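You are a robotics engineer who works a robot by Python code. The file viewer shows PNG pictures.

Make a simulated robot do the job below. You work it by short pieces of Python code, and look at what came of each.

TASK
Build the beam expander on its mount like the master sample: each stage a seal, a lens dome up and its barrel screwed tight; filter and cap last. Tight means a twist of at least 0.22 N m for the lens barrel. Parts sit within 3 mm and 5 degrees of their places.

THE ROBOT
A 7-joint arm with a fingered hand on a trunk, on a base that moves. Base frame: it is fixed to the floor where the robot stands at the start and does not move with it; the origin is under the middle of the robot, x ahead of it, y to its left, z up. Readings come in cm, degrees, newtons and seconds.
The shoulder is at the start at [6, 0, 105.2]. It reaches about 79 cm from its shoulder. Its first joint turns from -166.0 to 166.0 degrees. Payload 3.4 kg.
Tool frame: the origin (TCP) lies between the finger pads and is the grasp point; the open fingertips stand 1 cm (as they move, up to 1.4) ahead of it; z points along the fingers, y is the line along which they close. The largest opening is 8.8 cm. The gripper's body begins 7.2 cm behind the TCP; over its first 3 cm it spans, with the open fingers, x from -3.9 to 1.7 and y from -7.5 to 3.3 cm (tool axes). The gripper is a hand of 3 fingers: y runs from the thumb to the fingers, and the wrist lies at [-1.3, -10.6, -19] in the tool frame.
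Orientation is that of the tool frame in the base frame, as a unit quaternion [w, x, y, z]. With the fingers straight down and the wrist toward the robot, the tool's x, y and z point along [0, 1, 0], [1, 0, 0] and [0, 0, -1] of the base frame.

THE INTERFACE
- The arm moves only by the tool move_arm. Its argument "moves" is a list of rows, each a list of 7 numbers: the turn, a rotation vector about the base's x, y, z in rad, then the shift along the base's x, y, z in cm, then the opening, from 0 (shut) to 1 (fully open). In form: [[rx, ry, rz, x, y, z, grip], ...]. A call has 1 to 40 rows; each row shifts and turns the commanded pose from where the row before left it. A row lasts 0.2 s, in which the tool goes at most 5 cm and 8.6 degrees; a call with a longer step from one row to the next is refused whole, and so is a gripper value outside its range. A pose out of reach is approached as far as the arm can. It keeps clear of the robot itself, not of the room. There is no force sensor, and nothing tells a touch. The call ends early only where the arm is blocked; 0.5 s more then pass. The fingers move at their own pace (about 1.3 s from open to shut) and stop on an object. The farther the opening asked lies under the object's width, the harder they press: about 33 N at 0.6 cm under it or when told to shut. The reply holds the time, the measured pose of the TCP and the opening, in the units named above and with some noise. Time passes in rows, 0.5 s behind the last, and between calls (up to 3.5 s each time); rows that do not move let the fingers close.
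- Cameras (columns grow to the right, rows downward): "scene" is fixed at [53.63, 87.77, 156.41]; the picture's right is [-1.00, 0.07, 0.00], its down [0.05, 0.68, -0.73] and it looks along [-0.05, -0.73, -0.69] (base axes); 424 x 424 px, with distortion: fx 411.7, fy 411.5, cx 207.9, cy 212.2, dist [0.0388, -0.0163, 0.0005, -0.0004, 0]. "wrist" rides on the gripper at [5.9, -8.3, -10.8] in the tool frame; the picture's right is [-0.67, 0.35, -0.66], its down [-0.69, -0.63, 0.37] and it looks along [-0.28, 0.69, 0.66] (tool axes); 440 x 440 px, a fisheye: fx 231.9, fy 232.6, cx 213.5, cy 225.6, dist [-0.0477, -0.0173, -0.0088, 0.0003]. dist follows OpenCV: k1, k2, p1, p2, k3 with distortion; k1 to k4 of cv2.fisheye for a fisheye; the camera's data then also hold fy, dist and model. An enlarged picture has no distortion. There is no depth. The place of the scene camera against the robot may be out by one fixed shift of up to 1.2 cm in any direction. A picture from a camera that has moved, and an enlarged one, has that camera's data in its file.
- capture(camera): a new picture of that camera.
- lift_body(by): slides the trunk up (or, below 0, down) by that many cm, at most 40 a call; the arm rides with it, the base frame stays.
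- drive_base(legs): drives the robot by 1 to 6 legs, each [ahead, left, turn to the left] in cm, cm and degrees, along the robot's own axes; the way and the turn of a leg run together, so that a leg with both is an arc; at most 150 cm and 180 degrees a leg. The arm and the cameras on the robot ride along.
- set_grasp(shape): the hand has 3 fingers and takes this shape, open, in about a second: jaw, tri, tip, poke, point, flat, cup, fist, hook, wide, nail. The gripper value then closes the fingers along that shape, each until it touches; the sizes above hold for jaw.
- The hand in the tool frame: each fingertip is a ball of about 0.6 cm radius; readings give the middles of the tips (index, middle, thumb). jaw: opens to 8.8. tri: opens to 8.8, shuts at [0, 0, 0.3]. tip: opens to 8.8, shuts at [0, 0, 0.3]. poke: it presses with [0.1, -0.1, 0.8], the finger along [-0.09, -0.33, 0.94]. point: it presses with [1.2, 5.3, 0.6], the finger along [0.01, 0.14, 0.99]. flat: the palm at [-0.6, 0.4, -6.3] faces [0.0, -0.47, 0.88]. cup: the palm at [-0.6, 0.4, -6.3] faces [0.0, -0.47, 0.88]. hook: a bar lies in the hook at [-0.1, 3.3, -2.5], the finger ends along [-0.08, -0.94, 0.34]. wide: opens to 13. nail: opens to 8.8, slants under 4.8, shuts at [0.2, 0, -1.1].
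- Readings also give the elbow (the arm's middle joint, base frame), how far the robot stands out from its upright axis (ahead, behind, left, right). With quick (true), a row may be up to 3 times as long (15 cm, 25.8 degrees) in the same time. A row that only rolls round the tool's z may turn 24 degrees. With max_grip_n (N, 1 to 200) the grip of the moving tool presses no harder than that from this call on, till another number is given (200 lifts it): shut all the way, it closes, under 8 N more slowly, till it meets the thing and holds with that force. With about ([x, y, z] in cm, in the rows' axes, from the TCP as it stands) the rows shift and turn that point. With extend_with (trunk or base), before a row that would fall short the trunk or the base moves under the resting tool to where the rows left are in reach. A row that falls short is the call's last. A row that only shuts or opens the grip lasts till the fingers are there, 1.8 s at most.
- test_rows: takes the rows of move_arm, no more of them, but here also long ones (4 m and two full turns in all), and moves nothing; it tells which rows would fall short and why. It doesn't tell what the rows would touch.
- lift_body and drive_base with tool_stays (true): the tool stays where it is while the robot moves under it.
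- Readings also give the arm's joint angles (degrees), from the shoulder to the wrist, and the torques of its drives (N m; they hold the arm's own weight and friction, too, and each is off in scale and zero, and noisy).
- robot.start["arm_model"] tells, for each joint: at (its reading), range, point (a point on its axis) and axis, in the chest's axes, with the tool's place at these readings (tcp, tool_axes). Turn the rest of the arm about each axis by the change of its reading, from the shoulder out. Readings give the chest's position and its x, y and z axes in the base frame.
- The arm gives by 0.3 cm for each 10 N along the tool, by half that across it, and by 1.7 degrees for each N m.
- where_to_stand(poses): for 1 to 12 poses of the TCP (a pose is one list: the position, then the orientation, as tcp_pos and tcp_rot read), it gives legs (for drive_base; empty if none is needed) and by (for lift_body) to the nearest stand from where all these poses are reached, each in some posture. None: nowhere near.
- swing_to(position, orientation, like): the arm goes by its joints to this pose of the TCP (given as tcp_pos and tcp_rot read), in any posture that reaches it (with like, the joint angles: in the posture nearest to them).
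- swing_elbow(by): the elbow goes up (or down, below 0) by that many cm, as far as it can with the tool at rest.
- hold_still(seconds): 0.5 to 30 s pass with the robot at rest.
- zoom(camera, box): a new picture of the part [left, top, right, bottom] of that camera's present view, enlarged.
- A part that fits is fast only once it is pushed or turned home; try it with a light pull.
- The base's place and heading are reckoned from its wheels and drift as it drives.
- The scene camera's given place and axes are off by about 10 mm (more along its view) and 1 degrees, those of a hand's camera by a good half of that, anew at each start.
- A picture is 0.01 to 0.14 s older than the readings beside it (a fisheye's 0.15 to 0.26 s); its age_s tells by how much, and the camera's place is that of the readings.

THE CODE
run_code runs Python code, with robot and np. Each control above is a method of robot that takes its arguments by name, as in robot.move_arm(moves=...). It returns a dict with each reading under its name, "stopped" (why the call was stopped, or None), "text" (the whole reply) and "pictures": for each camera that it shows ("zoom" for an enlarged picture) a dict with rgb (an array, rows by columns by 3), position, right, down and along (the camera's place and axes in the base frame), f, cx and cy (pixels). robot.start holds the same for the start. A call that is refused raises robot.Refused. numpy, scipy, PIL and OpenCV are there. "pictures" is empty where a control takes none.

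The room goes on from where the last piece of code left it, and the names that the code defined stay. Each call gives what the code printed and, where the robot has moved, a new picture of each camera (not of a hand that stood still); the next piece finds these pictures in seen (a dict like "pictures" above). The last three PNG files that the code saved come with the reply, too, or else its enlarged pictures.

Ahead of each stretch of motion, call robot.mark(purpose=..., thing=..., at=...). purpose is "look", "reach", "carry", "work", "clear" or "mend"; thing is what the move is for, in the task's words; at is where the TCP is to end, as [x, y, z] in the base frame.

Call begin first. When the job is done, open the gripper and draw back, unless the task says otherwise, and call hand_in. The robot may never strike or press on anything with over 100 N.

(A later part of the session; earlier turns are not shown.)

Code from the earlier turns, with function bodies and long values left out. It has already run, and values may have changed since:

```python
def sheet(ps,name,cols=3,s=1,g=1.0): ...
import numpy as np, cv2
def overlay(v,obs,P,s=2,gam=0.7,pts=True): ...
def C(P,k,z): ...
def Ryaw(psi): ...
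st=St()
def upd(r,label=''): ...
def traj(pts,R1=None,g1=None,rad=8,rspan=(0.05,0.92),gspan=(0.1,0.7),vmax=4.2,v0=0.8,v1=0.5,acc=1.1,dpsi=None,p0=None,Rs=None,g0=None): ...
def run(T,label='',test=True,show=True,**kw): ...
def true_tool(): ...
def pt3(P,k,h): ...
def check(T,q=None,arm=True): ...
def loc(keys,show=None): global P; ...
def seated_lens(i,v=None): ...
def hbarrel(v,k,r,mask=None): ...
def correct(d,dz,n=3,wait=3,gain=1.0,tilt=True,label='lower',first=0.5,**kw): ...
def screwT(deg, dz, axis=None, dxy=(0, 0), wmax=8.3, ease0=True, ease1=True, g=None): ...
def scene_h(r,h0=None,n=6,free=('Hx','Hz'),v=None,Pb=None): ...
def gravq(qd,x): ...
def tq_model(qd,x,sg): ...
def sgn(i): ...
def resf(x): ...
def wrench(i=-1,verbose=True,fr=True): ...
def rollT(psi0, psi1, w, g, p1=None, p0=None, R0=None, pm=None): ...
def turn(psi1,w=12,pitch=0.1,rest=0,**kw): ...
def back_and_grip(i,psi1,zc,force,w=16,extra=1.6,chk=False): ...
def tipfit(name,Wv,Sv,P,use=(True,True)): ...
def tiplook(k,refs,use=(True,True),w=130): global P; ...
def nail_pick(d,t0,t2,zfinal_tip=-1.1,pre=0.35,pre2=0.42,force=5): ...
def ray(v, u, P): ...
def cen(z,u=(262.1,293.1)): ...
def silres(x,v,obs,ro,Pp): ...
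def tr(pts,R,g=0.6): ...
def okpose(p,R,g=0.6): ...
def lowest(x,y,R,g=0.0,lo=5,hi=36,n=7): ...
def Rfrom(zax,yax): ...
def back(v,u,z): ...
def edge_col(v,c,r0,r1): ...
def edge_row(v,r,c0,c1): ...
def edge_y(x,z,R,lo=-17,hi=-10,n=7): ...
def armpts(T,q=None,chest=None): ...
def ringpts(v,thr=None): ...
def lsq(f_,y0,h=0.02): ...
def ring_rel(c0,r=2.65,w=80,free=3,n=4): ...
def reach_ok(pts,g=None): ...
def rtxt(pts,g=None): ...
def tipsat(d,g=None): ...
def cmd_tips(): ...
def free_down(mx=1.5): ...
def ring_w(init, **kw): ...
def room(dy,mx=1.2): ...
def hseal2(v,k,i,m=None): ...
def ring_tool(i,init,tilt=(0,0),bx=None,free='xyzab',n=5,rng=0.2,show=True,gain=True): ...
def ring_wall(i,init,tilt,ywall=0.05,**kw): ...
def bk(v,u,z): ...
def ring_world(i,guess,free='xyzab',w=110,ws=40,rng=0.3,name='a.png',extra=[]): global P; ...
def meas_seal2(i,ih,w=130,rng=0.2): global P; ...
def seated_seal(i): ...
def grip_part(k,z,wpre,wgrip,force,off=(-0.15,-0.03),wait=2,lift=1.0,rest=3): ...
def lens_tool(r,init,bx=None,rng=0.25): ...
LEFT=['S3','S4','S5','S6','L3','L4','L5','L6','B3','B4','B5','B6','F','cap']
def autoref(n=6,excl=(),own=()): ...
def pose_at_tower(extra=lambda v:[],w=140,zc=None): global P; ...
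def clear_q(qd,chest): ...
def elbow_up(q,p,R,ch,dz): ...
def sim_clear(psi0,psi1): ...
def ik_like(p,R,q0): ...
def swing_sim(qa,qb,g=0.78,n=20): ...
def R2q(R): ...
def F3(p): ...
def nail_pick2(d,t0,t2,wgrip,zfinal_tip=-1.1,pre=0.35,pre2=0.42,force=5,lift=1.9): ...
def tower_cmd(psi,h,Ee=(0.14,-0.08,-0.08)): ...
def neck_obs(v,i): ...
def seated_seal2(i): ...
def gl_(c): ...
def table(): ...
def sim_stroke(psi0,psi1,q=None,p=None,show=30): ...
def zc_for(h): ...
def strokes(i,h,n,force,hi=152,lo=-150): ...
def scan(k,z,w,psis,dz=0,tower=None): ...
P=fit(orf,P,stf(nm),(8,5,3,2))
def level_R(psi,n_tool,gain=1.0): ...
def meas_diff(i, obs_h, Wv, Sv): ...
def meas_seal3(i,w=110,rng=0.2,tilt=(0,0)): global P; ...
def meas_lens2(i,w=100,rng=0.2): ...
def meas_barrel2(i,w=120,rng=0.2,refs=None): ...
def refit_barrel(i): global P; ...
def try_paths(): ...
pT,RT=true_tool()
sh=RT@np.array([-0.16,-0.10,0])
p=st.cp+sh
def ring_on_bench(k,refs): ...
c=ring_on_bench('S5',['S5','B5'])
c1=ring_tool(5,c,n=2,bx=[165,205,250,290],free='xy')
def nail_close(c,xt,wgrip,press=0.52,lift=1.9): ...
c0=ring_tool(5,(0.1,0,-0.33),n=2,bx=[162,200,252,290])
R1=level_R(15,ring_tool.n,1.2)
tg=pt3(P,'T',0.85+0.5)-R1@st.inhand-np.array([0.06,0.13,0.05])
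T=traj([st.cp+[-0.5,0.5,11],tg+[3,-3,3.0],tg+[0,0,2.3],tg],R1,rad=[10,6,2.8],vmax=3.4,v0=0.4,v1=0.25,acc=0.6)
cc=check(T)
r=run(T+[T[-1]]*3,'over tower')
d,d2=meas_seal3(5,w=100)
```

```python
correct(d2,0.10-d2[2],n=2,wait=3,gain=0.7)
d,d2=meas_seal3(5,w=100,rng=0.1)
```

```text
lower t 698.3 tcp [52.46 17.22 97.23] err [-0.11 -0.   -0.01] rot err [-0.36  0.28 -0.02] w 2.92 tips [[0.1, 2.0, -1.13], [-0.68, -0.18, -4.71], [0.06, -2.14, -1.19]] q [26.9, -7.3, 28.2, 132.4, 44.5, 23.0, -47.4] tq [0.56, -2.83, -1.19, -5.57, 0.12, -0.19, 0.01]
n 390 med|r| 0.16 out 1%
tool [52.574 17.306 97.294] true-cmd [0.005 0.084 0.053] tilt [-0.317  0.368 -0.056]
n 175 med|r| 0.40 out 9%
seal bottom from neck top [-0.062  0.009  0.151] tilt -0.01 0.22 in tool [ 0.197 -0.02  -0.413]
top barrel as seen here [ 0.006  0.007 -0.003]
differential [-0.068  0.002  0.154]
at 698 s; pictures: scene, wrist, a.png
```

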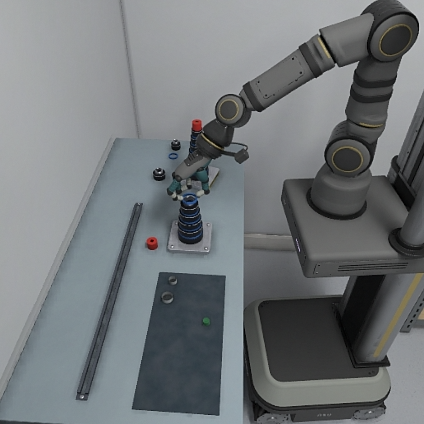

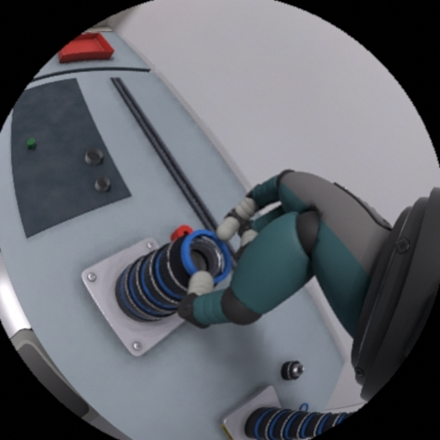

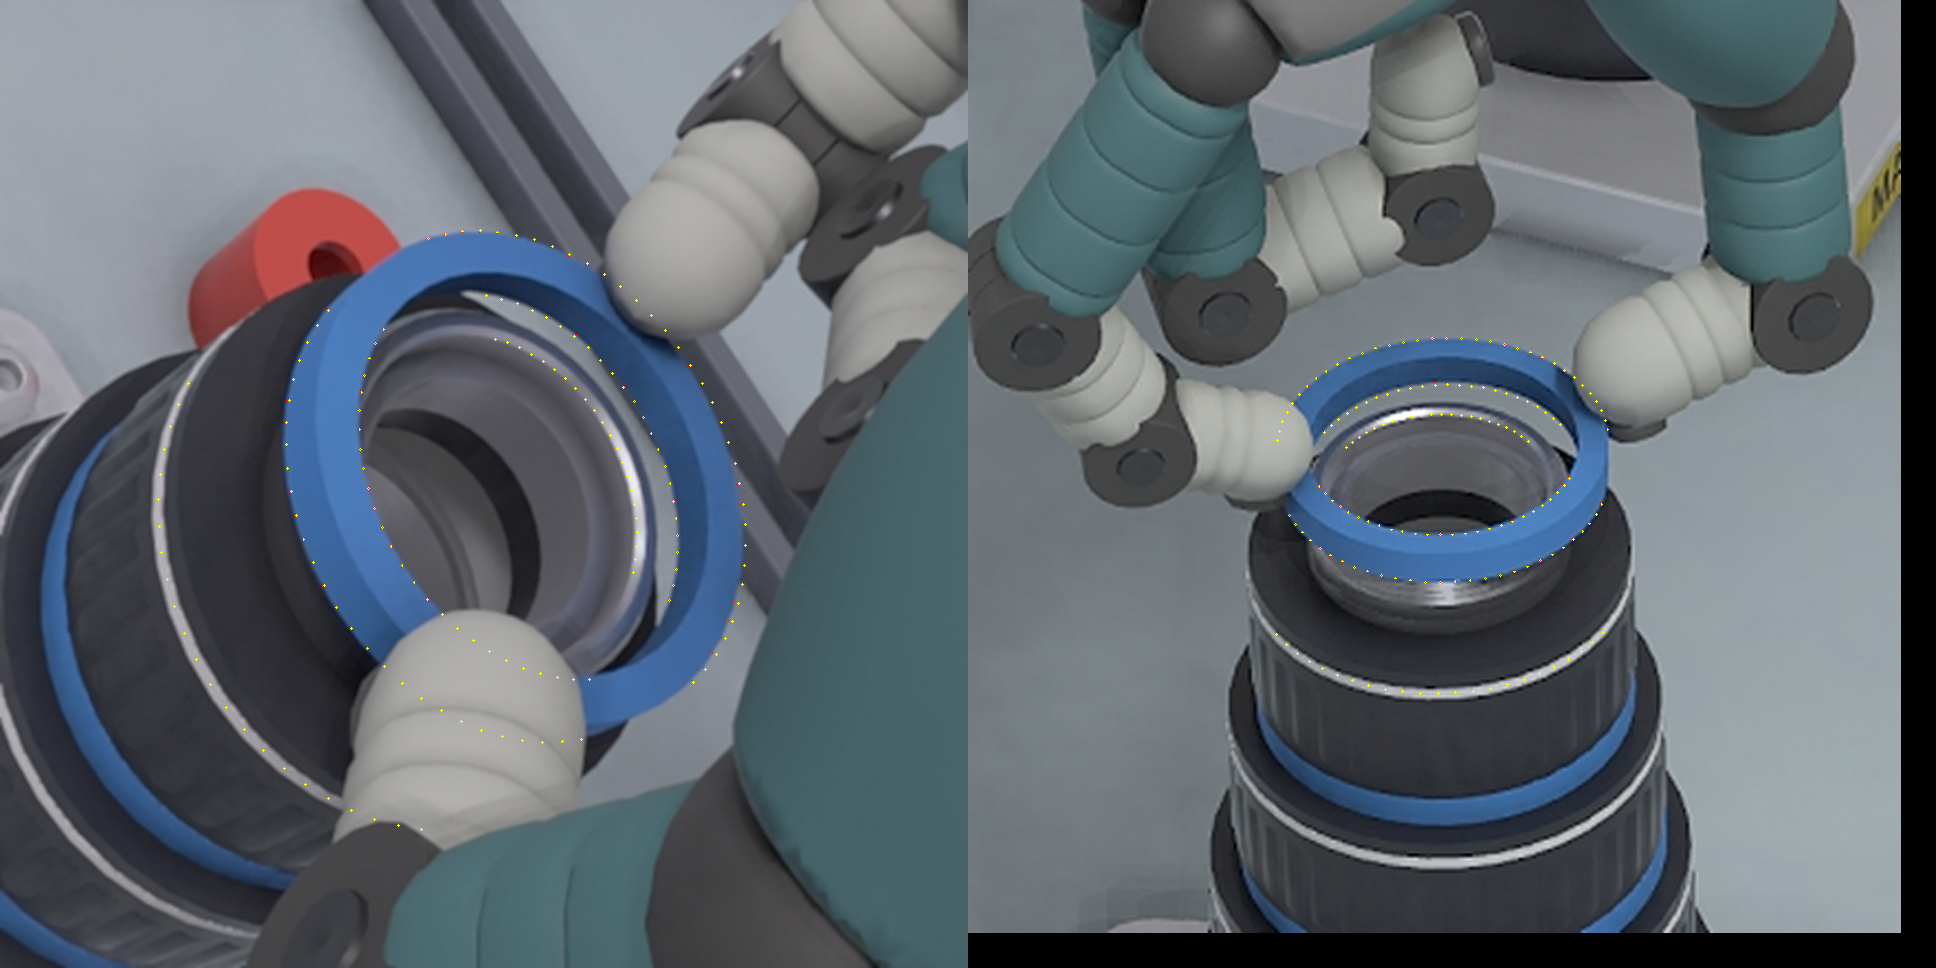

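```python
correct(d2,-0.40,n=3,wait=2,tilt=False,first=0.34);wrench()
d,d2=meas_seal3(5,w=100,rng=0.15)
```

```text
lower t 699.4 tcp [52.68 17.18 97.07] err [ 0.04 -0.04  0.23] rot err [-0.36  0.28 -0.02] w 2.92 tips [[0.1, 2.0, -1.13], [-0.68, -0.18, -4.71], [0.06, -2.14, -1.19]] q [26.7, -6.4, 28.3, 132.4, 44.8, 22.2, -47.8] tq [0.16, -3.02, -0.83, -5.57, 0.29, -0.14, -0.02]
221 lower excess [-0.19 -0.07  0.3  -0.32  0.15  0.14  0.01] F [-0.   0.9  0.8] M [0.042 0.01  0.051] sd [0.69 0.38 0.69 0.07 0.08 0.07]
n 389 med|r| 0.15 out 1%
tool [52.664 17.312 96.959] true-cmd [0.027 0.092 0.118] tilt [-0.288  0.377 -0.06 ]
n 150 med|r| 0.44 out 22%
seal bottom from neck top [ 0.073  0.025 -0.258] tilt 0.17 1.09 in tool [ 0.187  0.025 -0.34 ]
top barrel as seen here [ 0.005  0.004 -0.001]
differential [ 0.067  0.021 -0.256]
at 699 s; pictures: scene, wrist, a.png
```

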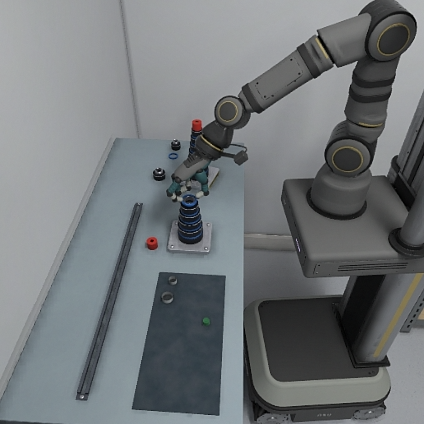

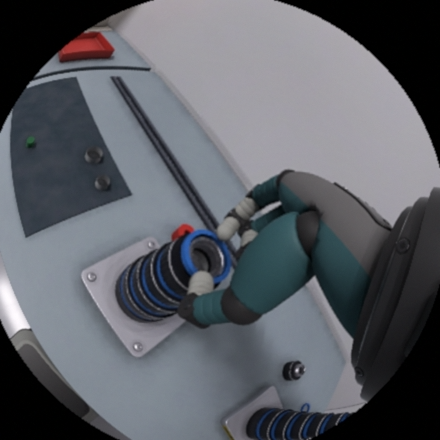

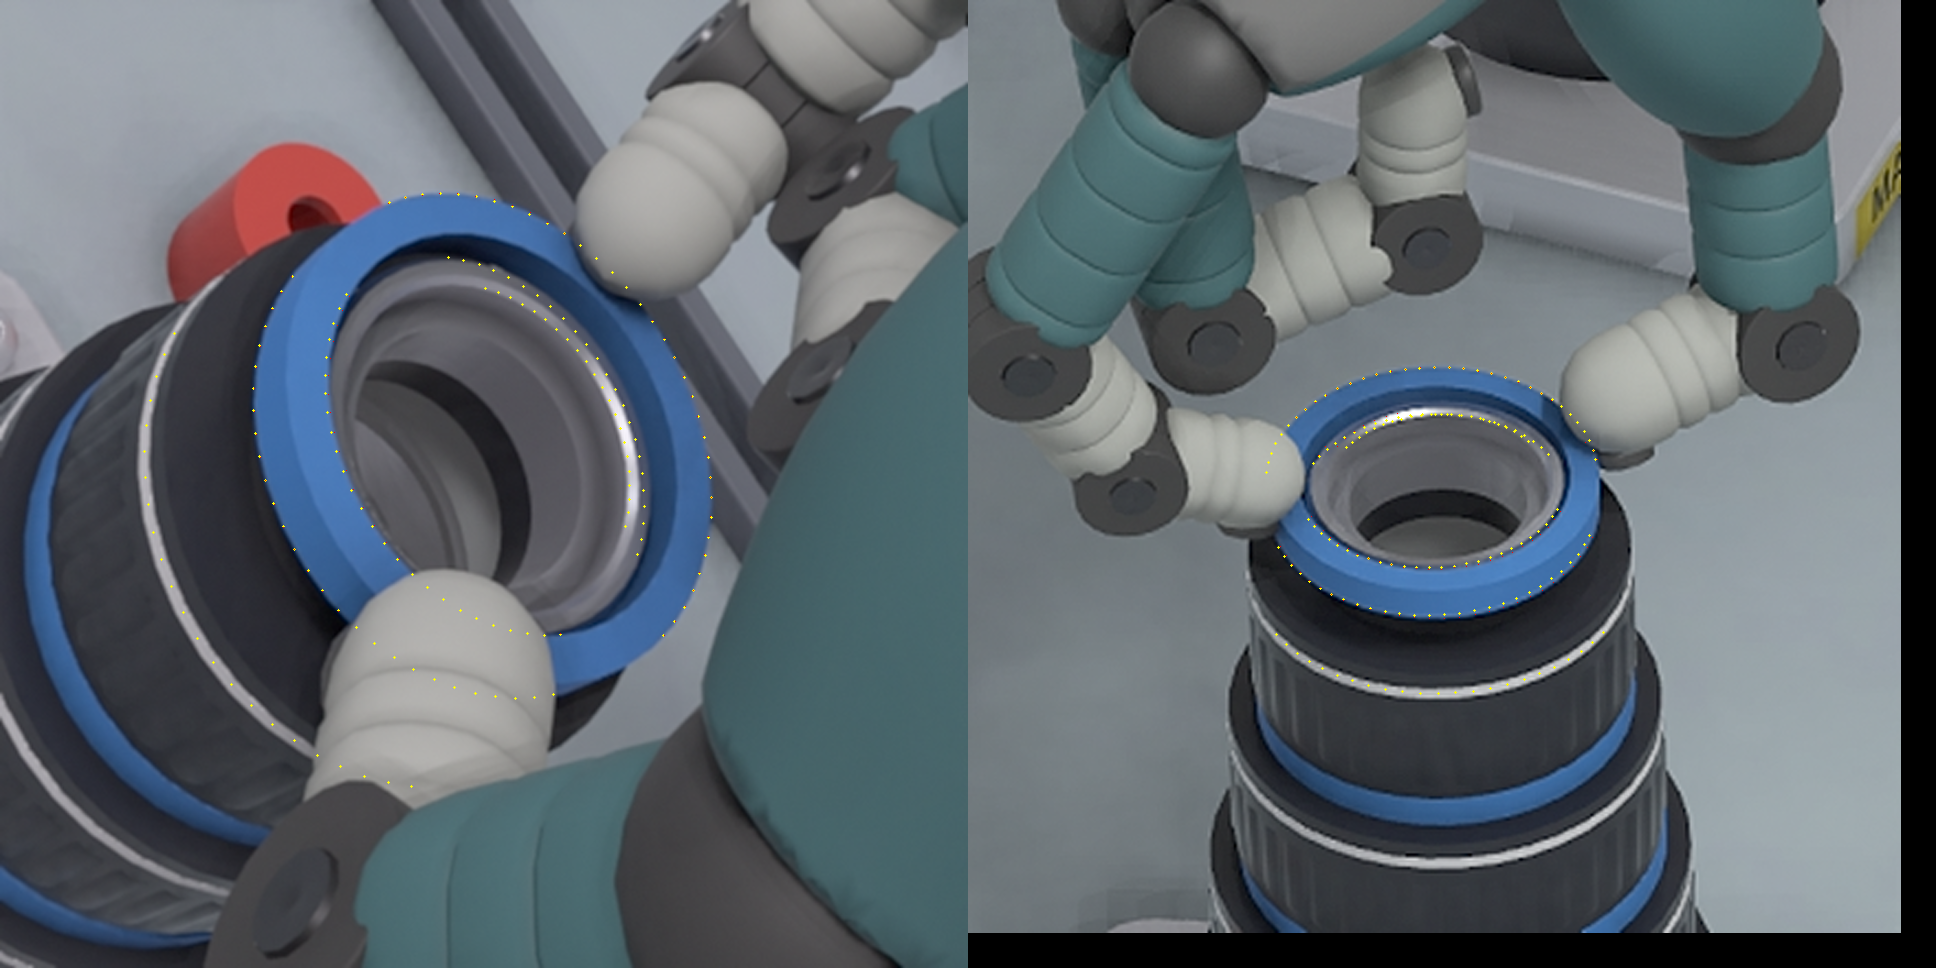

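```python
p=st.cp+np.array([-0.03,0,0])
T=[(p+[0,0,-z],st.cR,st.g) for z in (0.22,0.42,0.5)]
run(T,'seal down',test=False,show=False)
robot.mark(purpose='clear',thing='seal 5',at=F3(st.cp+[0,0,3]))
run([(st.cp,st.cR,4.3/8.8)],'let go',test=False,max_grip_n=20);st.held=0
robot.mark(purpose='reach',thing='lens 5',at=F3(C(P,'L5',86.3)))
tg=C(P,'L5',89.3)-np.array([0.0,0.1,0])
T=traj([st.cp+[0,0,5.0],tg+[0,0,10],tg],Ryaw(-10),rad=[6,9],rspan=(0.1,0.7));cc=check(T);print(len(T),cc,[x[0].round(1).tolist() for x in T[:5]])
assert cc[0]['tower']>2 and cc[0]['j6']>14
r=run(T,'hover L5');assert r is not None
st.psi=-10
r=robot.set_grasp(shape='jaw');upd(r,'jaw');st.g=1.0
im=seated_seal2(5)
Vr,orf=loc(['L5','L6','cap','F'])
sheet([im]+[overlay(v,orf,P,1.1) for v in Vr.values()],'a.png',3)
```

```text
let go t 701.7 tcp [52.6  17.2  96.39] err [-0.01 -0.02  0.05] rot err [-0.36  0.28 -0.02] w 4.37 tips [[0.04, 2.72, -1.09], [-0.69, -0.25, -4.04], [0.03, -2.83, -1.15]] q [26.3, -5.7, 28.0, 132.9, 46.0, 21.1, -49.3] tq [0.47, -2.87, -1.02, -5.28, 0.13, -0.21, -0.03]
10 ({'master': 15.7, 'tower': 2.5, 'wall': 20.8, 'reach': 41.6, 'j6': 23.5, 'elz': 123.2}, {'master': (0, 11), 'wall': (8, 5), 'tower': (2, 2)}, array([100., -41., 127., 102.,   7.,  25.,  47.])) [[52.6, 17.2, 97.6], [52.9, 18.0, 99.7], [53.8, 20.9, 100.8], [54.9, 24.7, 100.5], [56.1, 28.5, 99.9]]
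hover L5 t 704.4 tcp [58.04 34.95 89.21] err [-0.07  0.02 -0.09] rot err [-0.18 -0.15  0.02] w 4.37 tips [[0.04, 2.72, -1.09], [-0.69, -0.25, -4.04], [0.03, -2.83, -1.15]] q [0.0, 38.8, 47.8, 102.5, -81.2, 52.5, 101.1] tq [0.08, -6.69, 1.17, -4.34, -0.46, 0.02, 0.0]
seated seal: off axis [0.076 0.037] tilt 0.05 0.07
n 218 med|r| 0.12 out 0%
tool [58.175 35.04  89.263] true-cmd [ 0.068  0.105 -0.037]
at 713 s; pictures: scene, wrist, a.png
```

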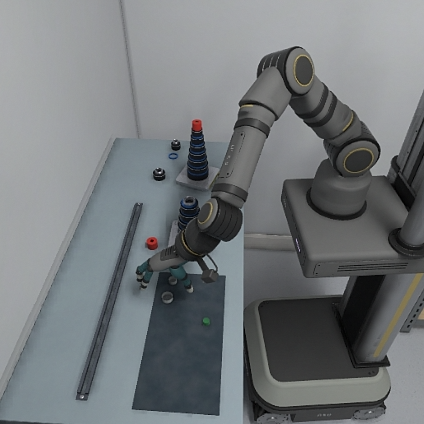

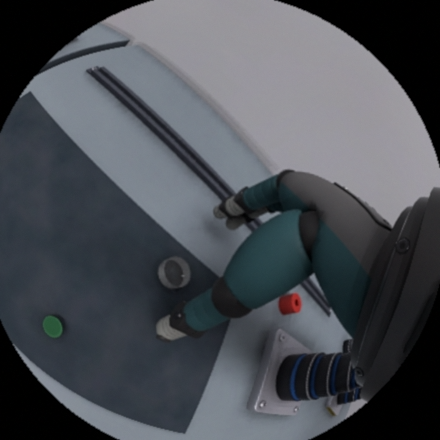

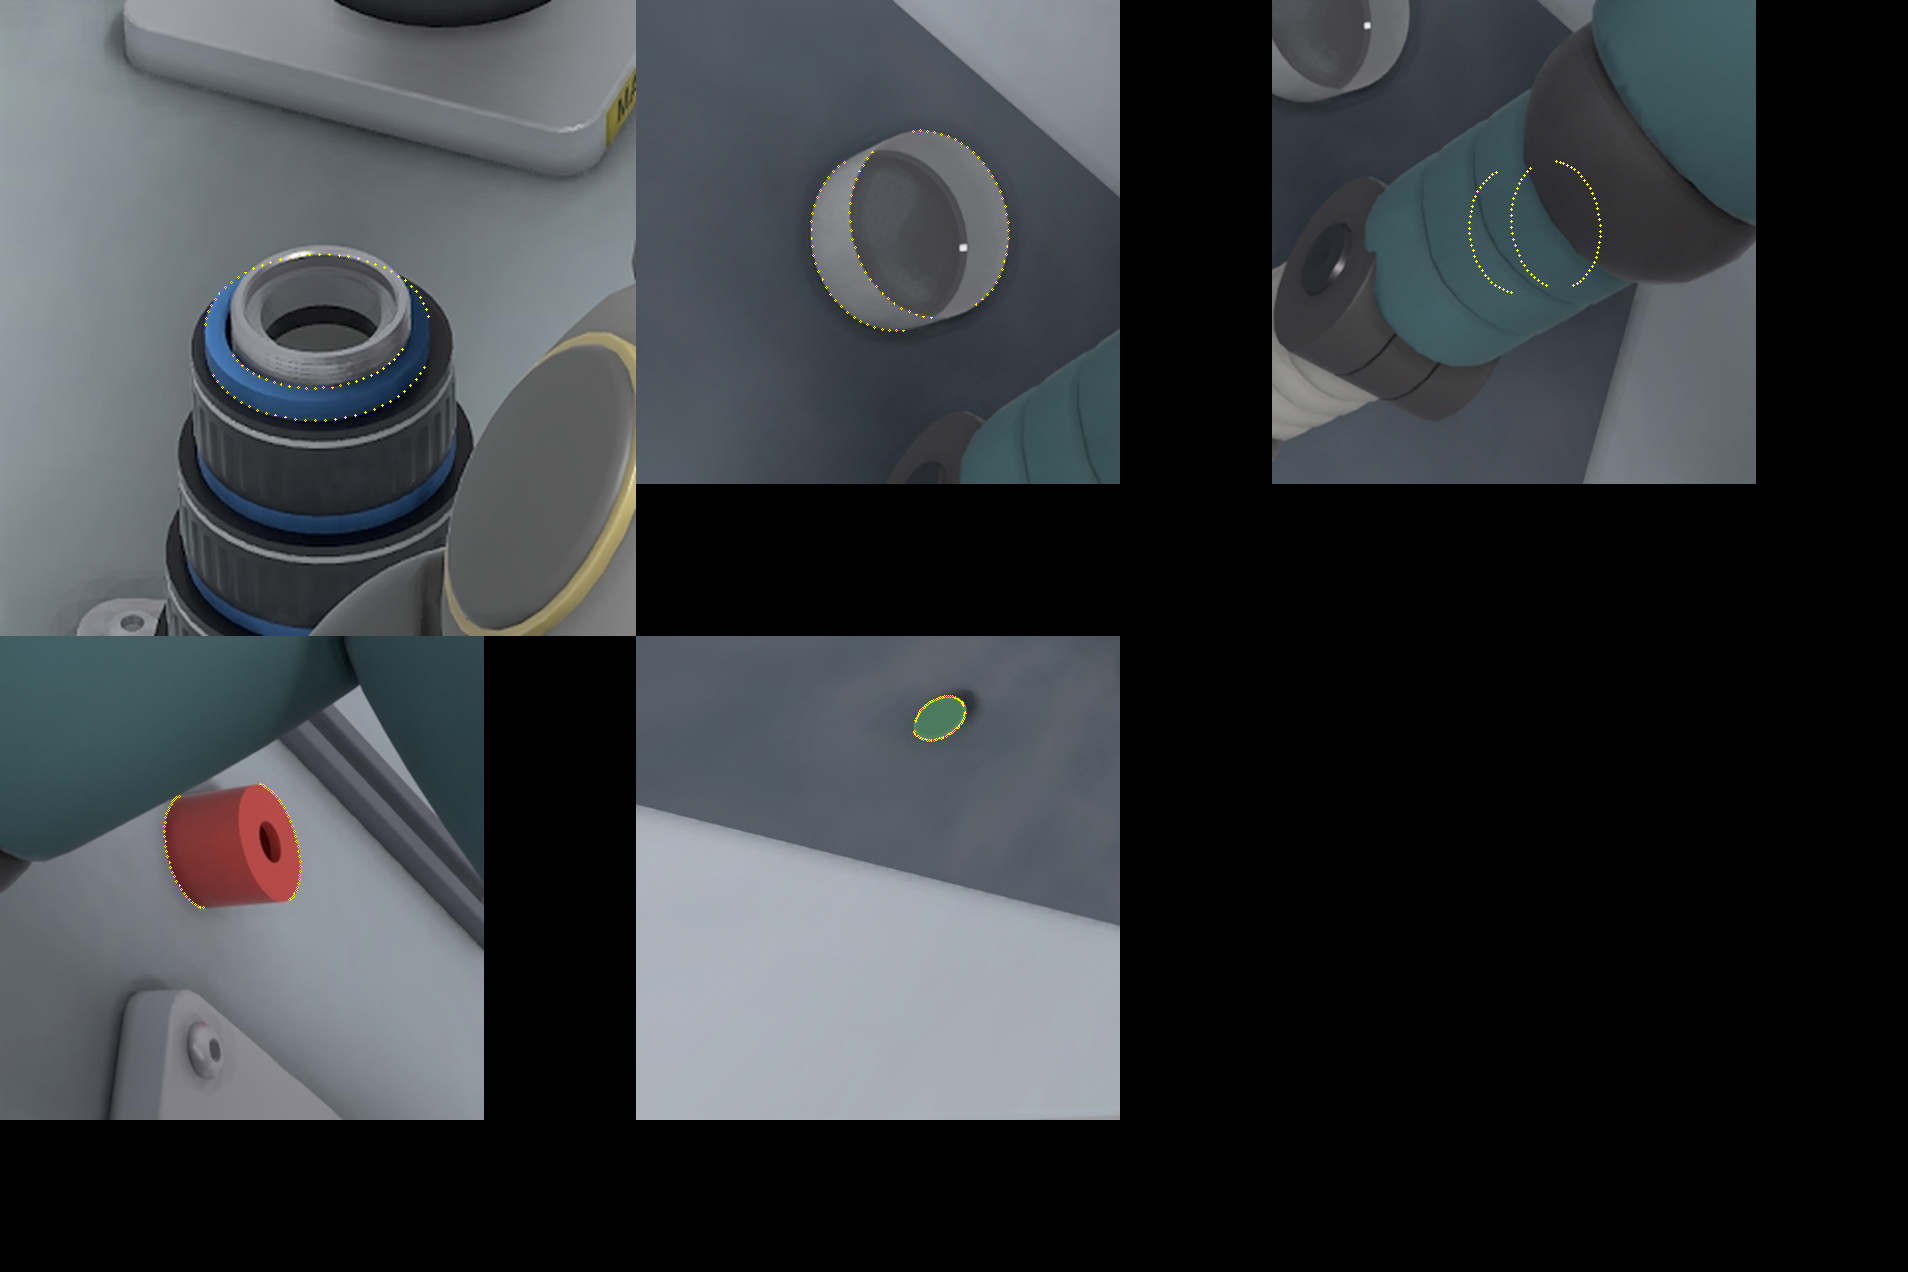

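```python
grip_part('L5',86.33,3.9,1.6,5,off=(-0.12,-0.08))
st.held=1.15
c=lens_tool(1.15,(-0.15,-0.08,1.02),bx=[165,220,245,300]);sheet([lens_tool.img],'a.png',1)
```

```text
at [58.08 35.1  86.37] w 3.7
grip L5 t 719.0 tcp [58.09 35.11 87.29] err [-0.05  0.08 -0.08] rot err [-0.18 -0.15  0.18] w 1.97 tips [[0.5, 1.35, 0.33], [-0.89, 1.46, 0.36], [-0.01, -1.59, 0.24]] q [-1.9, 40.8, 45.4, 102.5, -83.8, 51.4, 103.9] tq [0.03, -6.39, 1.4, -4.56, -0.45, 0.15, 0.0]
lens bottom in tool [-0.169 -0.026  1.005] tilt -0.72 -1.05
at 719 s; pictures: scene, wrist, a.png
```

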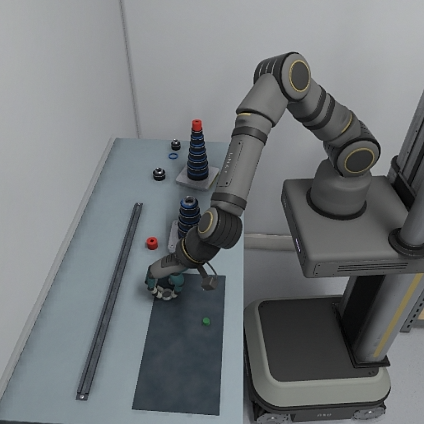

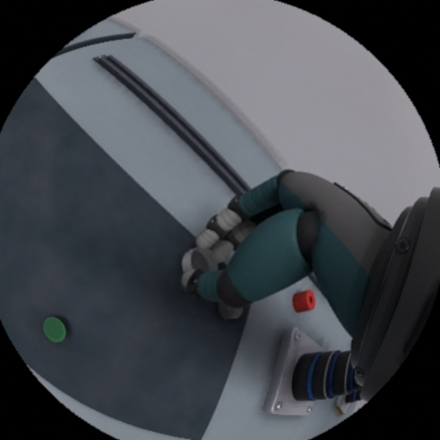

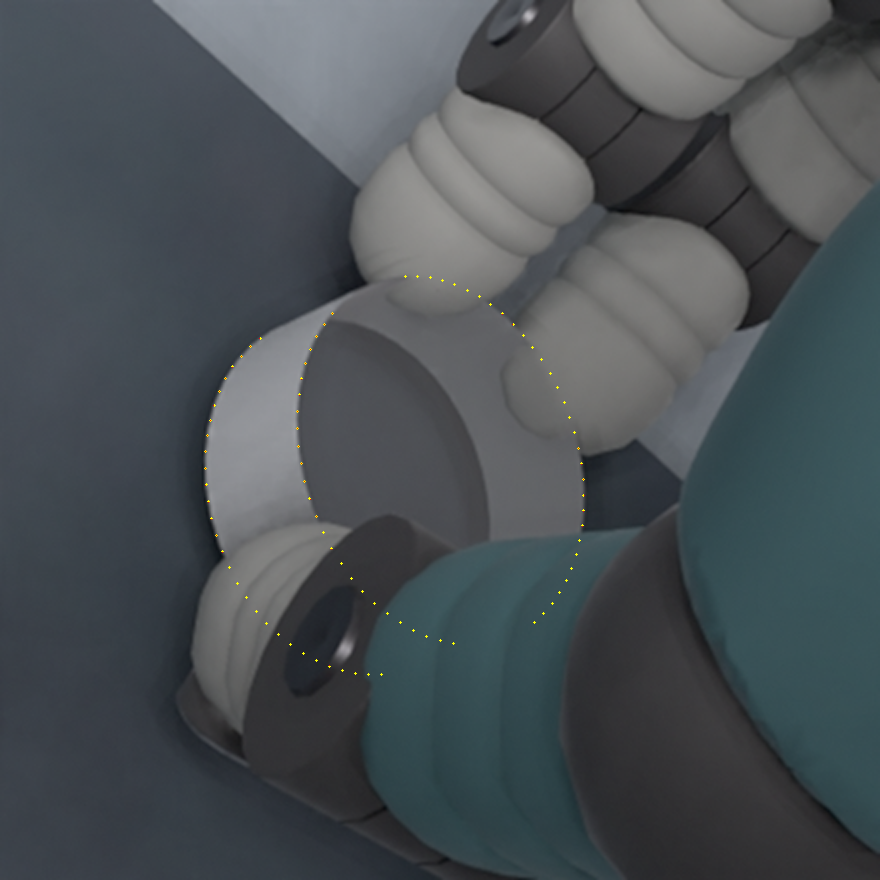

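```python
LEFT.remove('L5');REF=['L6','cap','B5','F'];st.inhand=c
tg=tower_cmd(10,0.45,Ee=(0.04,0.10,0.04))
robot.mark(purpose='carry',thing='lens 5',at=F3(tg-[0,0,0.7]))
T=traj([st.cp+[-0.3,-0.7,10],tg+[1.3,4,3.2],tg+[0,0,2.5],tg],Ryaw(10),rad=[10,6,3.2],vmax=3.8,v0=0.5,v1=0.25,acc=0.7,rspan=(0.3,0.85))
cc=check(T);print(len(T),cc);assert cc[0]['tower']>2
r=run(T+[T[-1]]*3,'over tower');assert r is not None
st.psi=10
d=meas_lens2(5,w=90)
```

```text
12 ({'master': 18.6, 'tower': 3.8, 'wall': 21.2, 'reach': 41.2, 'j6': 22.7, 'elz': 123.5}, {'master': (11, 11), 'wall': (0, 5), 'tower': (7, 2)}, array([ 29., -12.,  36., 131.,  20.,  23., -18.]))
over tower t 722.3 tcp [52.57 17.64 98.87] err [ 0.04  0.13 -0.12] rot err [-0.07 -0.09 -0.02] w 1.93 tips [[0.5, 1.35, 0.33], [-0.89, 1.46, 0.36], [-0.01, -1.59, 0.24]] q [30.0, -11.0, 36.8, 130.7, 20.3, 22.0, -17.9] tq [0.46, -2.37, -1.3, -5.67, 0.02, -0.43, 0.03]
n 336 med|r| 0.12 out 0%
tool [52.653 17.676 98.804] true-cmd [ 0.127  0.168 -0.185] tilt [ 0.053 -0.018 -0.019]
n 97 med|r| 0.29 out 0%
rim bottom from neck top [0.068 0.041 0.223] tilt 1.86 -0.97 in tool [-0.193 -0.05   1.007] sd [0.007, 0.007, 0.008, 0.318, 0.24]
top barrel as seen here [ 0.009 -0.004 -0.015]
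differential [0.059 0.045 0.237]
at 722 s; pictures: scene, wrist, a.png
```

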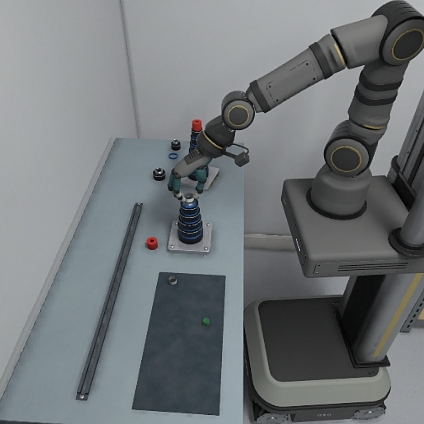

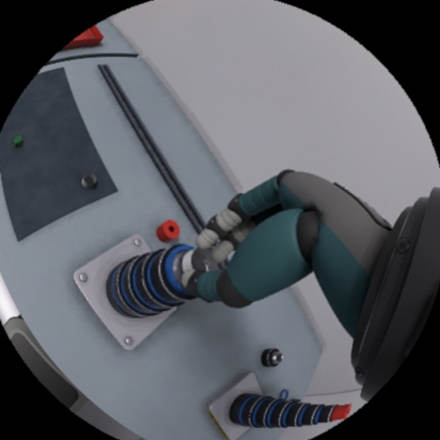

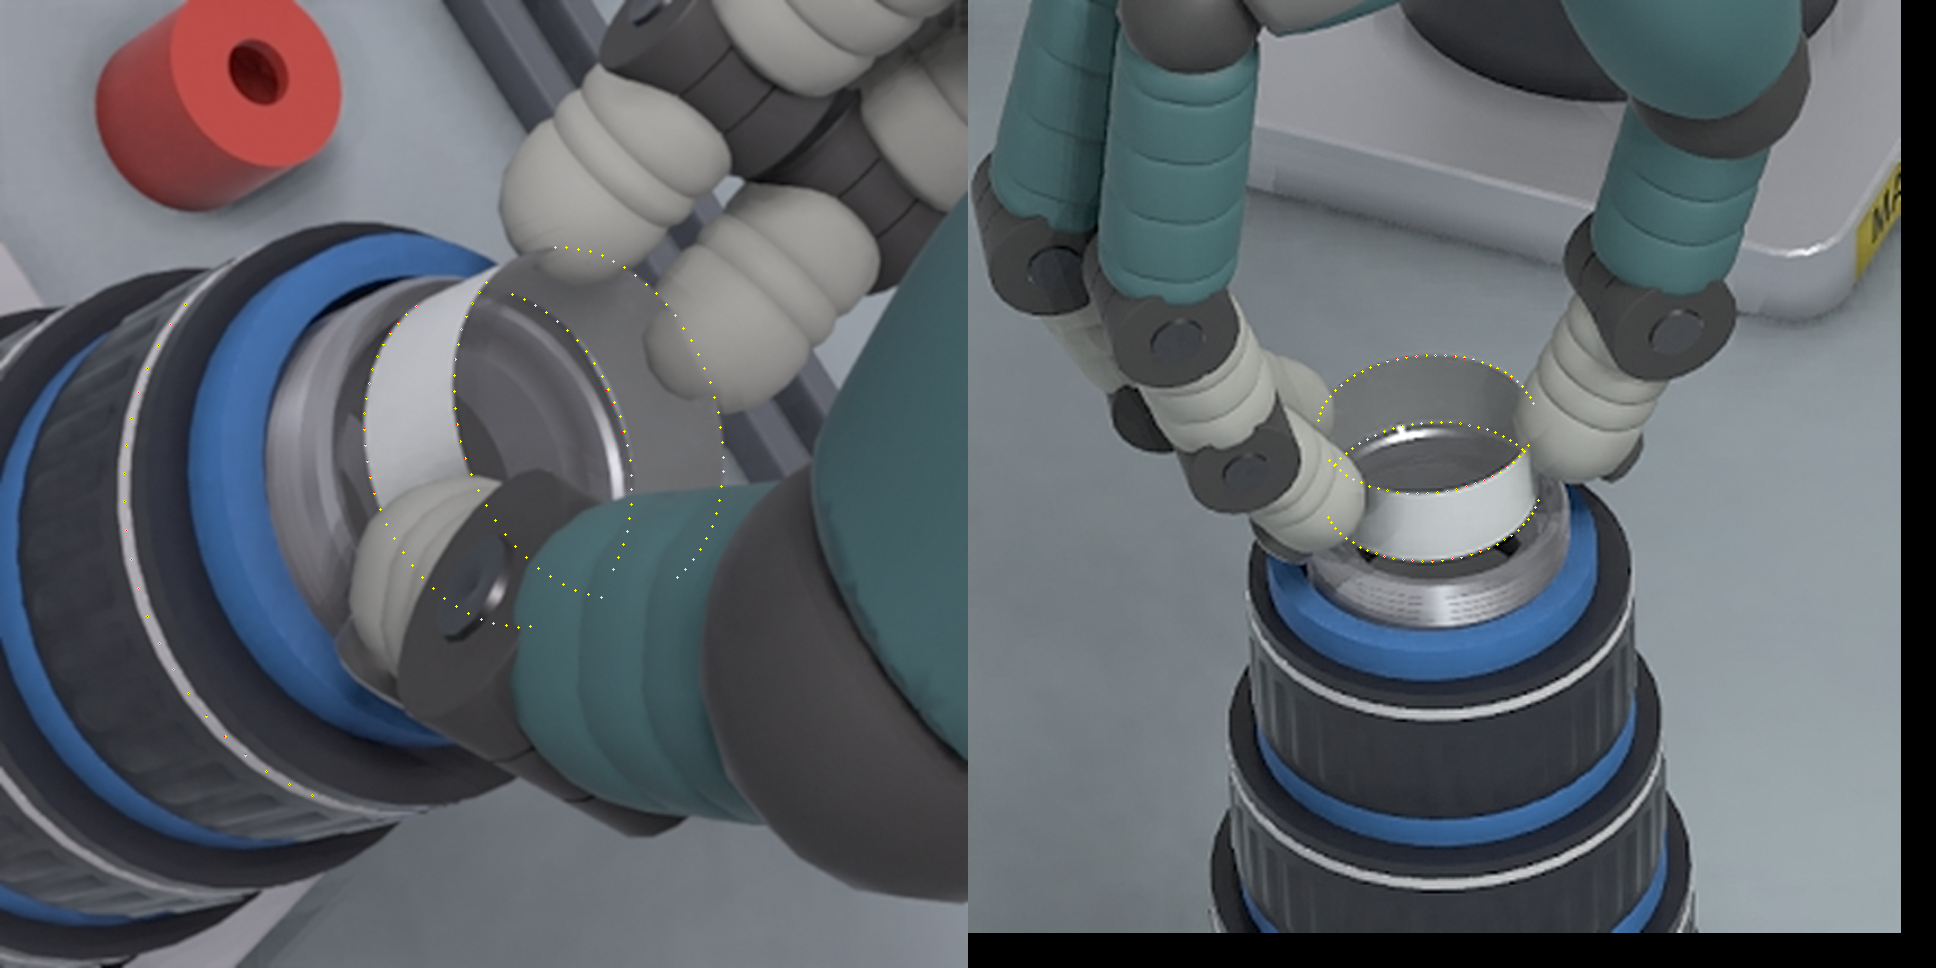

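```python
correct(d,0.04-d[2],n=2,wait=3,gain=0.8)
d=meas_lens2(5,w=90,rng=0.1)
```

```text
lower t 723.4 tcp [52.37 17.58 98.73] err [-0.07  0.1  -0.06] rot err [ 0.04 -0.29 -0.02] w 1.93 tips [[0.5, 1.35, 0.33], [-0.94, 1.4, 0.29], [0.13, -1.69, 0.21]] q [29.3, -12.2, 36.6, 132.3, 20.8, 19.8, -18.4] tq [0.42, -1.9, -1.45, -5.57, 0.01, -0.4, 0.03]
n 337 med|r| 0.13 out 1%
tool [52.554 17.616 98.704] true-cmd [ 0.113  0.139 -0.086] tilt [ 0.048 -0.175 -0.013]
n 114 med|r| 0.25 out 2%
rim bottom from neck top [-0.008 -0.019  0.104] tilt 0.17 -0.52 in tool [-0.178 -0.053  1.027] sd [0.006, 0.007, 0.007, 0.246, 0.222]
top barrel as seen here [ 0.009 -0.003 -0.014]
differential [-0.016 -0.015  0.118]
at 723 s; pictures: scene, wrist, a.png
```

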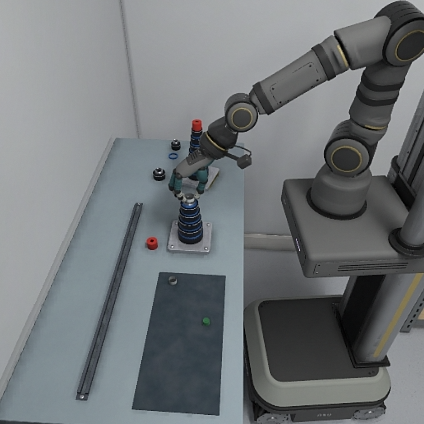

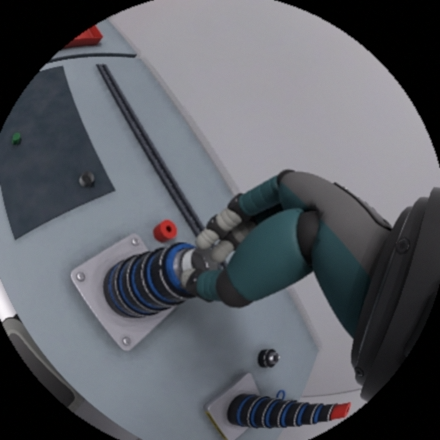

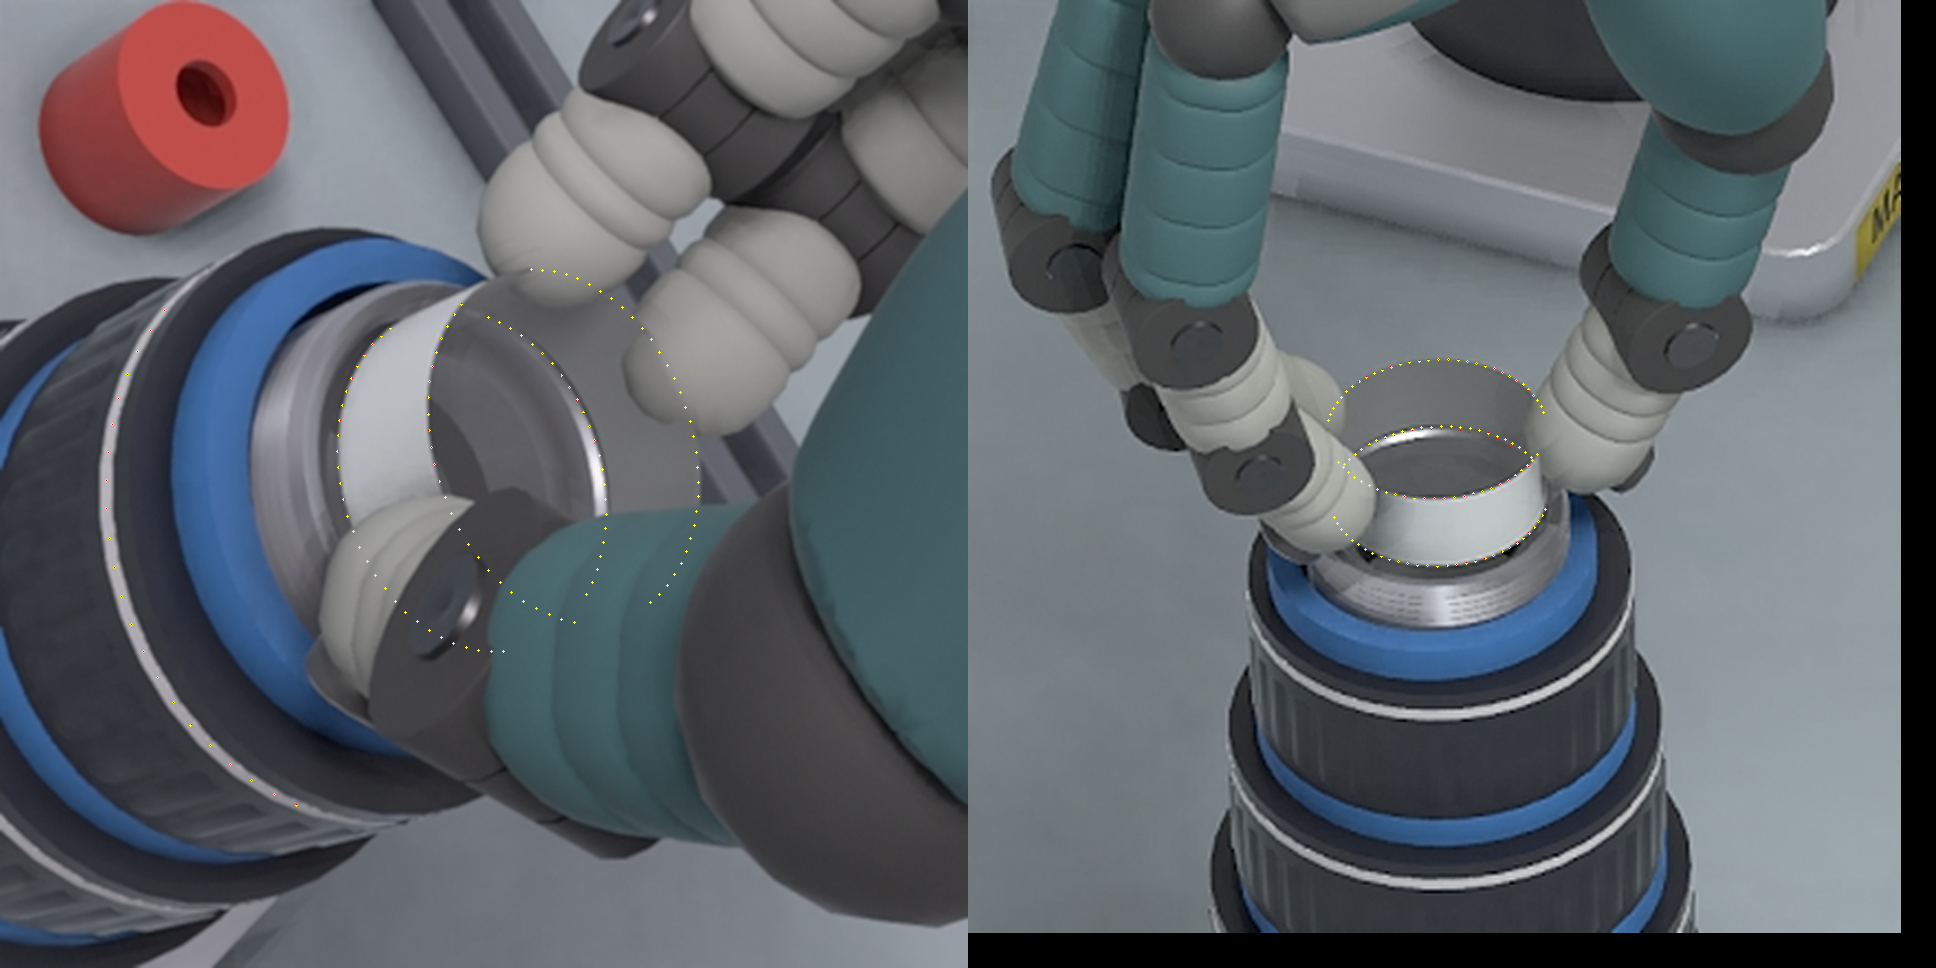

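```python
correct(d+np.array([-0.02,0,0]),-0.24-d[2],n=3,wait=2,tilt=False,first=0.34);wrench()
d=meas_lens2(5,w=90,rng=0.1)
```

```text
lower t 724.6 tcp [52.33 17.62 98.37] err [-0.15  0.13 -0.06] rot err [ 0.04 -0.29 -0.02] w 1.77 tips [[0.53, 1.29, 0.29], [-0.94, 1.4, 0.29], [0.07, -1.4, 0.11]] q [29.3, -11.8, 36.8, 132.7, 20.7, 19.1, -18.3] tq [0.3, -1.88, -1.44, -4.54, -0.05, -0.15, -0.03]
230 lower excess [-0.08  0.43 -0.07  0.7  -0.08  0.35 -0.03] F [-1.4 -0.5 -0.8] M [0.01  0.021 0.013] sd [0.68 0.37 0.72 0.07 0.08 0.07]
n 336 med|r| 0.12 out 0%
tool [52.528 17.673 98.384] true-cmd [ 0.051  0.181 -0.048] tilt [ 0.041 -0.194  0.006]
n 66 med|r| 0.25 out 3%
rim bottom from neck top [-0.007  0.025 -0.156] tilt -0.7 0.35 in tool [-0.198 -0.029  0.968] sd [0.01, 0.014, 0.013, 0.402, 0.253]
top barrel as seen here [ 0.005  0.    -0.004]
differential [-0.012  0.025 -0.152]
at 725 s; pictures: scene, wrist, a.png
```

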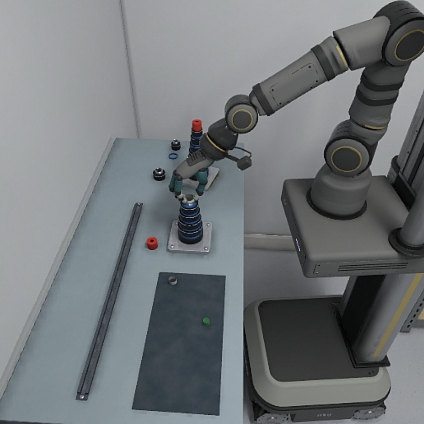

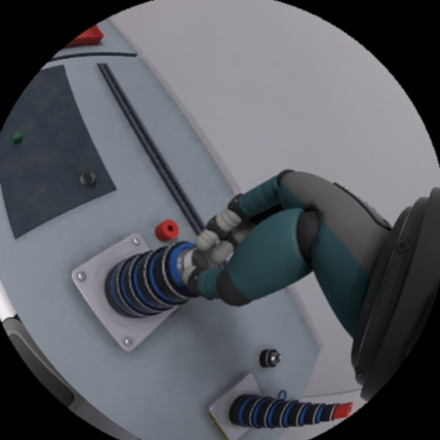

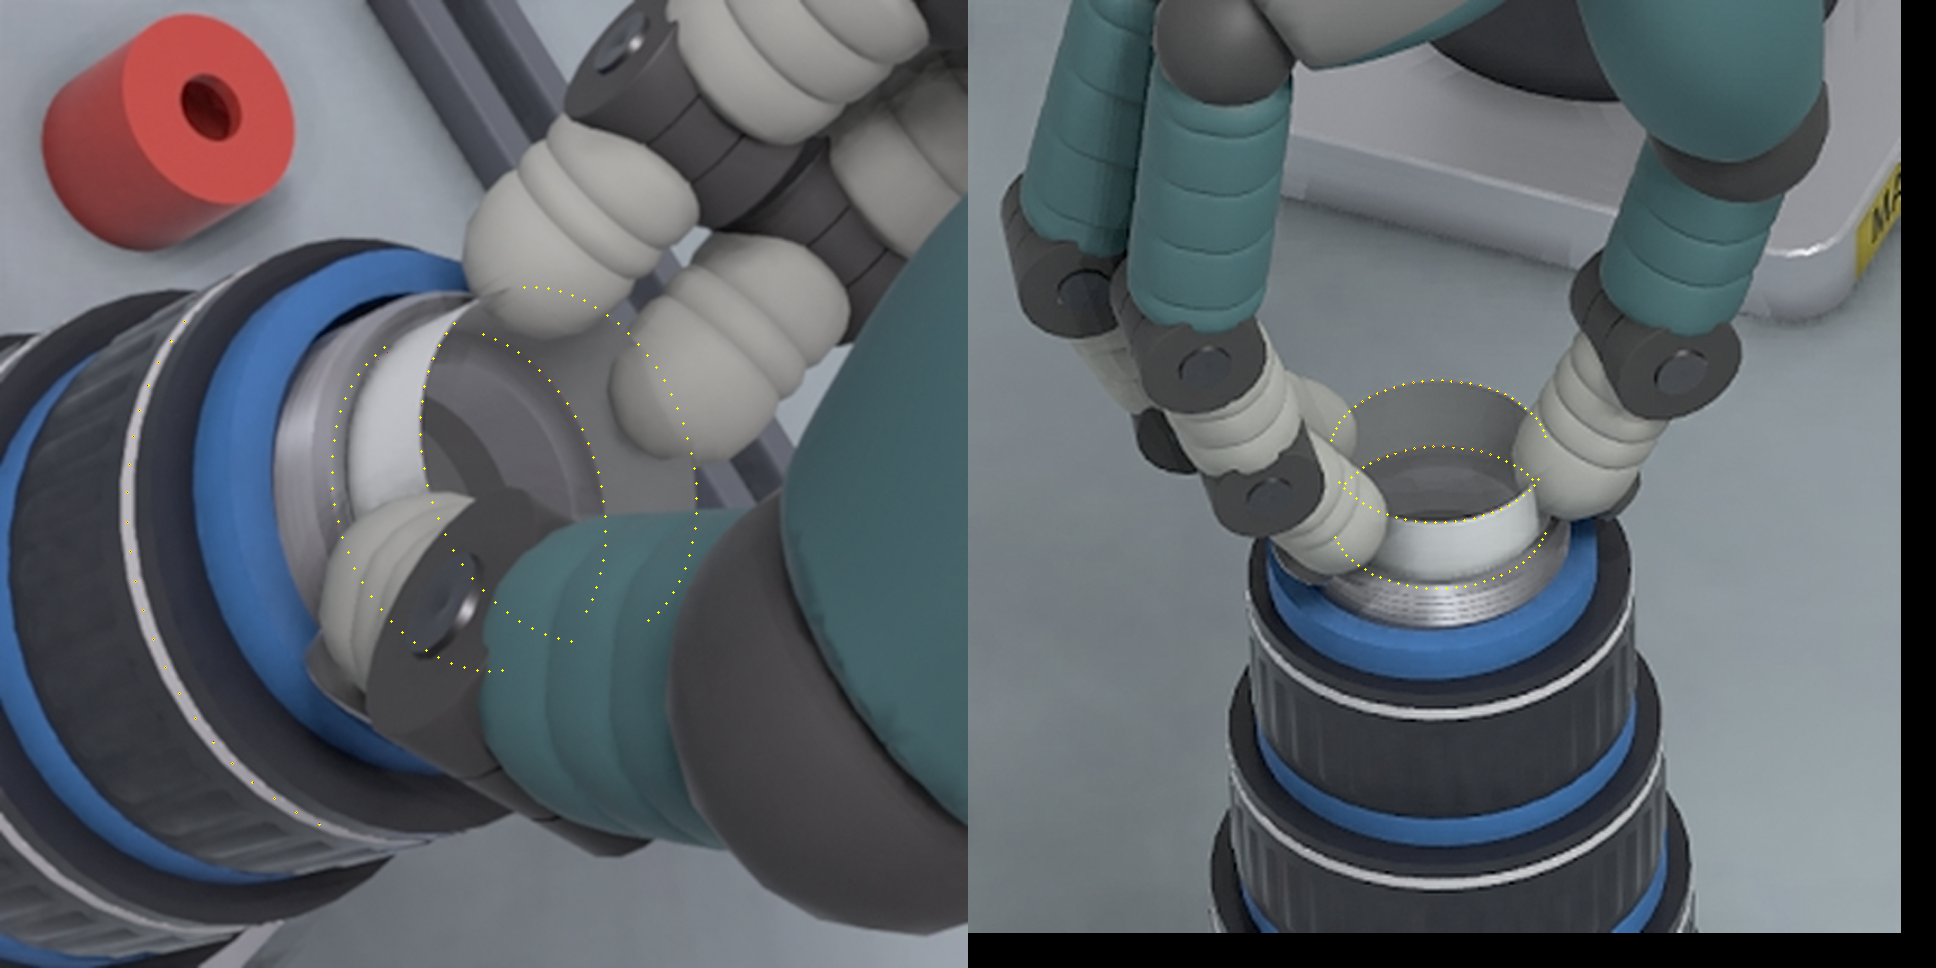

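```python
robot.mark(purpose='clear',thing='lens 5',at=F3(st.cp+[0,0,3]))
run([(st.cp+[0,0,0.1],st.cR,4.9/8.8)]*2,'open',test=False,max_grip_n=20);st.held=0
im=seated_lens(5);sheet([im],'a.png',1)
st.tower=P['Tz']+0.85+0.9
tg=C(P,'B5',89.3)-np.array([0.1,0.1,0])
for psi in (-90,-100):
  for rs in ((0.03,0.6),(0.1,0.8)):
    T=traj([st.cp+[0,0,5],tg+[1.5,3,12],tg+[0,0,4],tg],Ryaw(psi),rad=[5,10,4],rspan=rs)
    print(psi,rs,len(T),check(T+[(tg-[0,0,3],Ryaw(psi),st.g)]))
```

```text
open t 725.6 tcp [52.53 17.55 98.47] err [ 0.05  0.06 -0.06] rot err [ 0.04 -0.29 -0.02] w 2.86 tips [[0.5, 2.03, 0.29], [-0.91, 2.06, 0.25], [0.16, -2.02, 0.24]] q [29.4, -11.8, 36.7, 132.5, 20.7, 19.4, -18.3] tq [0.38, -2.16, -1.38, -5.58, 0.02, -0.45, 0.0]
n 58 med|r| 0.10 out 0%
seated lens [ 0.029  0.    -0.21 ] tilt 0.15 -0.27
-90 (0.03, 0.6) 20 ({'master': 4.9, 'tower': 3.7, 'wall': 9.7, 'reach': 47.0, 'j6': 22.6, 'elz': 116.9}, {'master': (20, 10), 'wall': (15, 13), 'tower': (3, 2)}, array([146., -59., 118.,  92.,  18.,  45.,  71.]))
-90 (0.1, 0.8) 19 ({'master': 4.9, 'tower': 3.9, 'wall': 10.0, 'reach': 46.3, 'j6': 22.6, 'elz': 120.7}, {'master': (19, 10), 'wall': (15, 13), 'tower': (2, 2)}, array([ 41.,  48.,  43.,  92., -76.,  71., 122.]))
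-100 (0.03, 0.6) 21 ({'master': 5.5, 'tower': 3.6, 'wall': 8.1, 'reach': 48.8, 'j6': 22.7, 'elz': 115.1}, {'master': (21, 10), 'wall': (16, 13), 'tower': (3, 2)}, array([148., -64., 116.,  86.,  21.,  54.,  78.]))
-100 (0.1, 0.8) 20 ({'master': 5.5, 'tower': 3.8, 'wall': 8.3, 'reach': 48.0, 'j6': 22.7, 'elz': 116.9}, {'master': (20, 10), 'wall': (16, 13), 'tower': (2, 2)}, array([151., -59., 123.,  86.,  11.,  53.,  84.]))
at 726 s; pictures: scene, wrist, a.png
```

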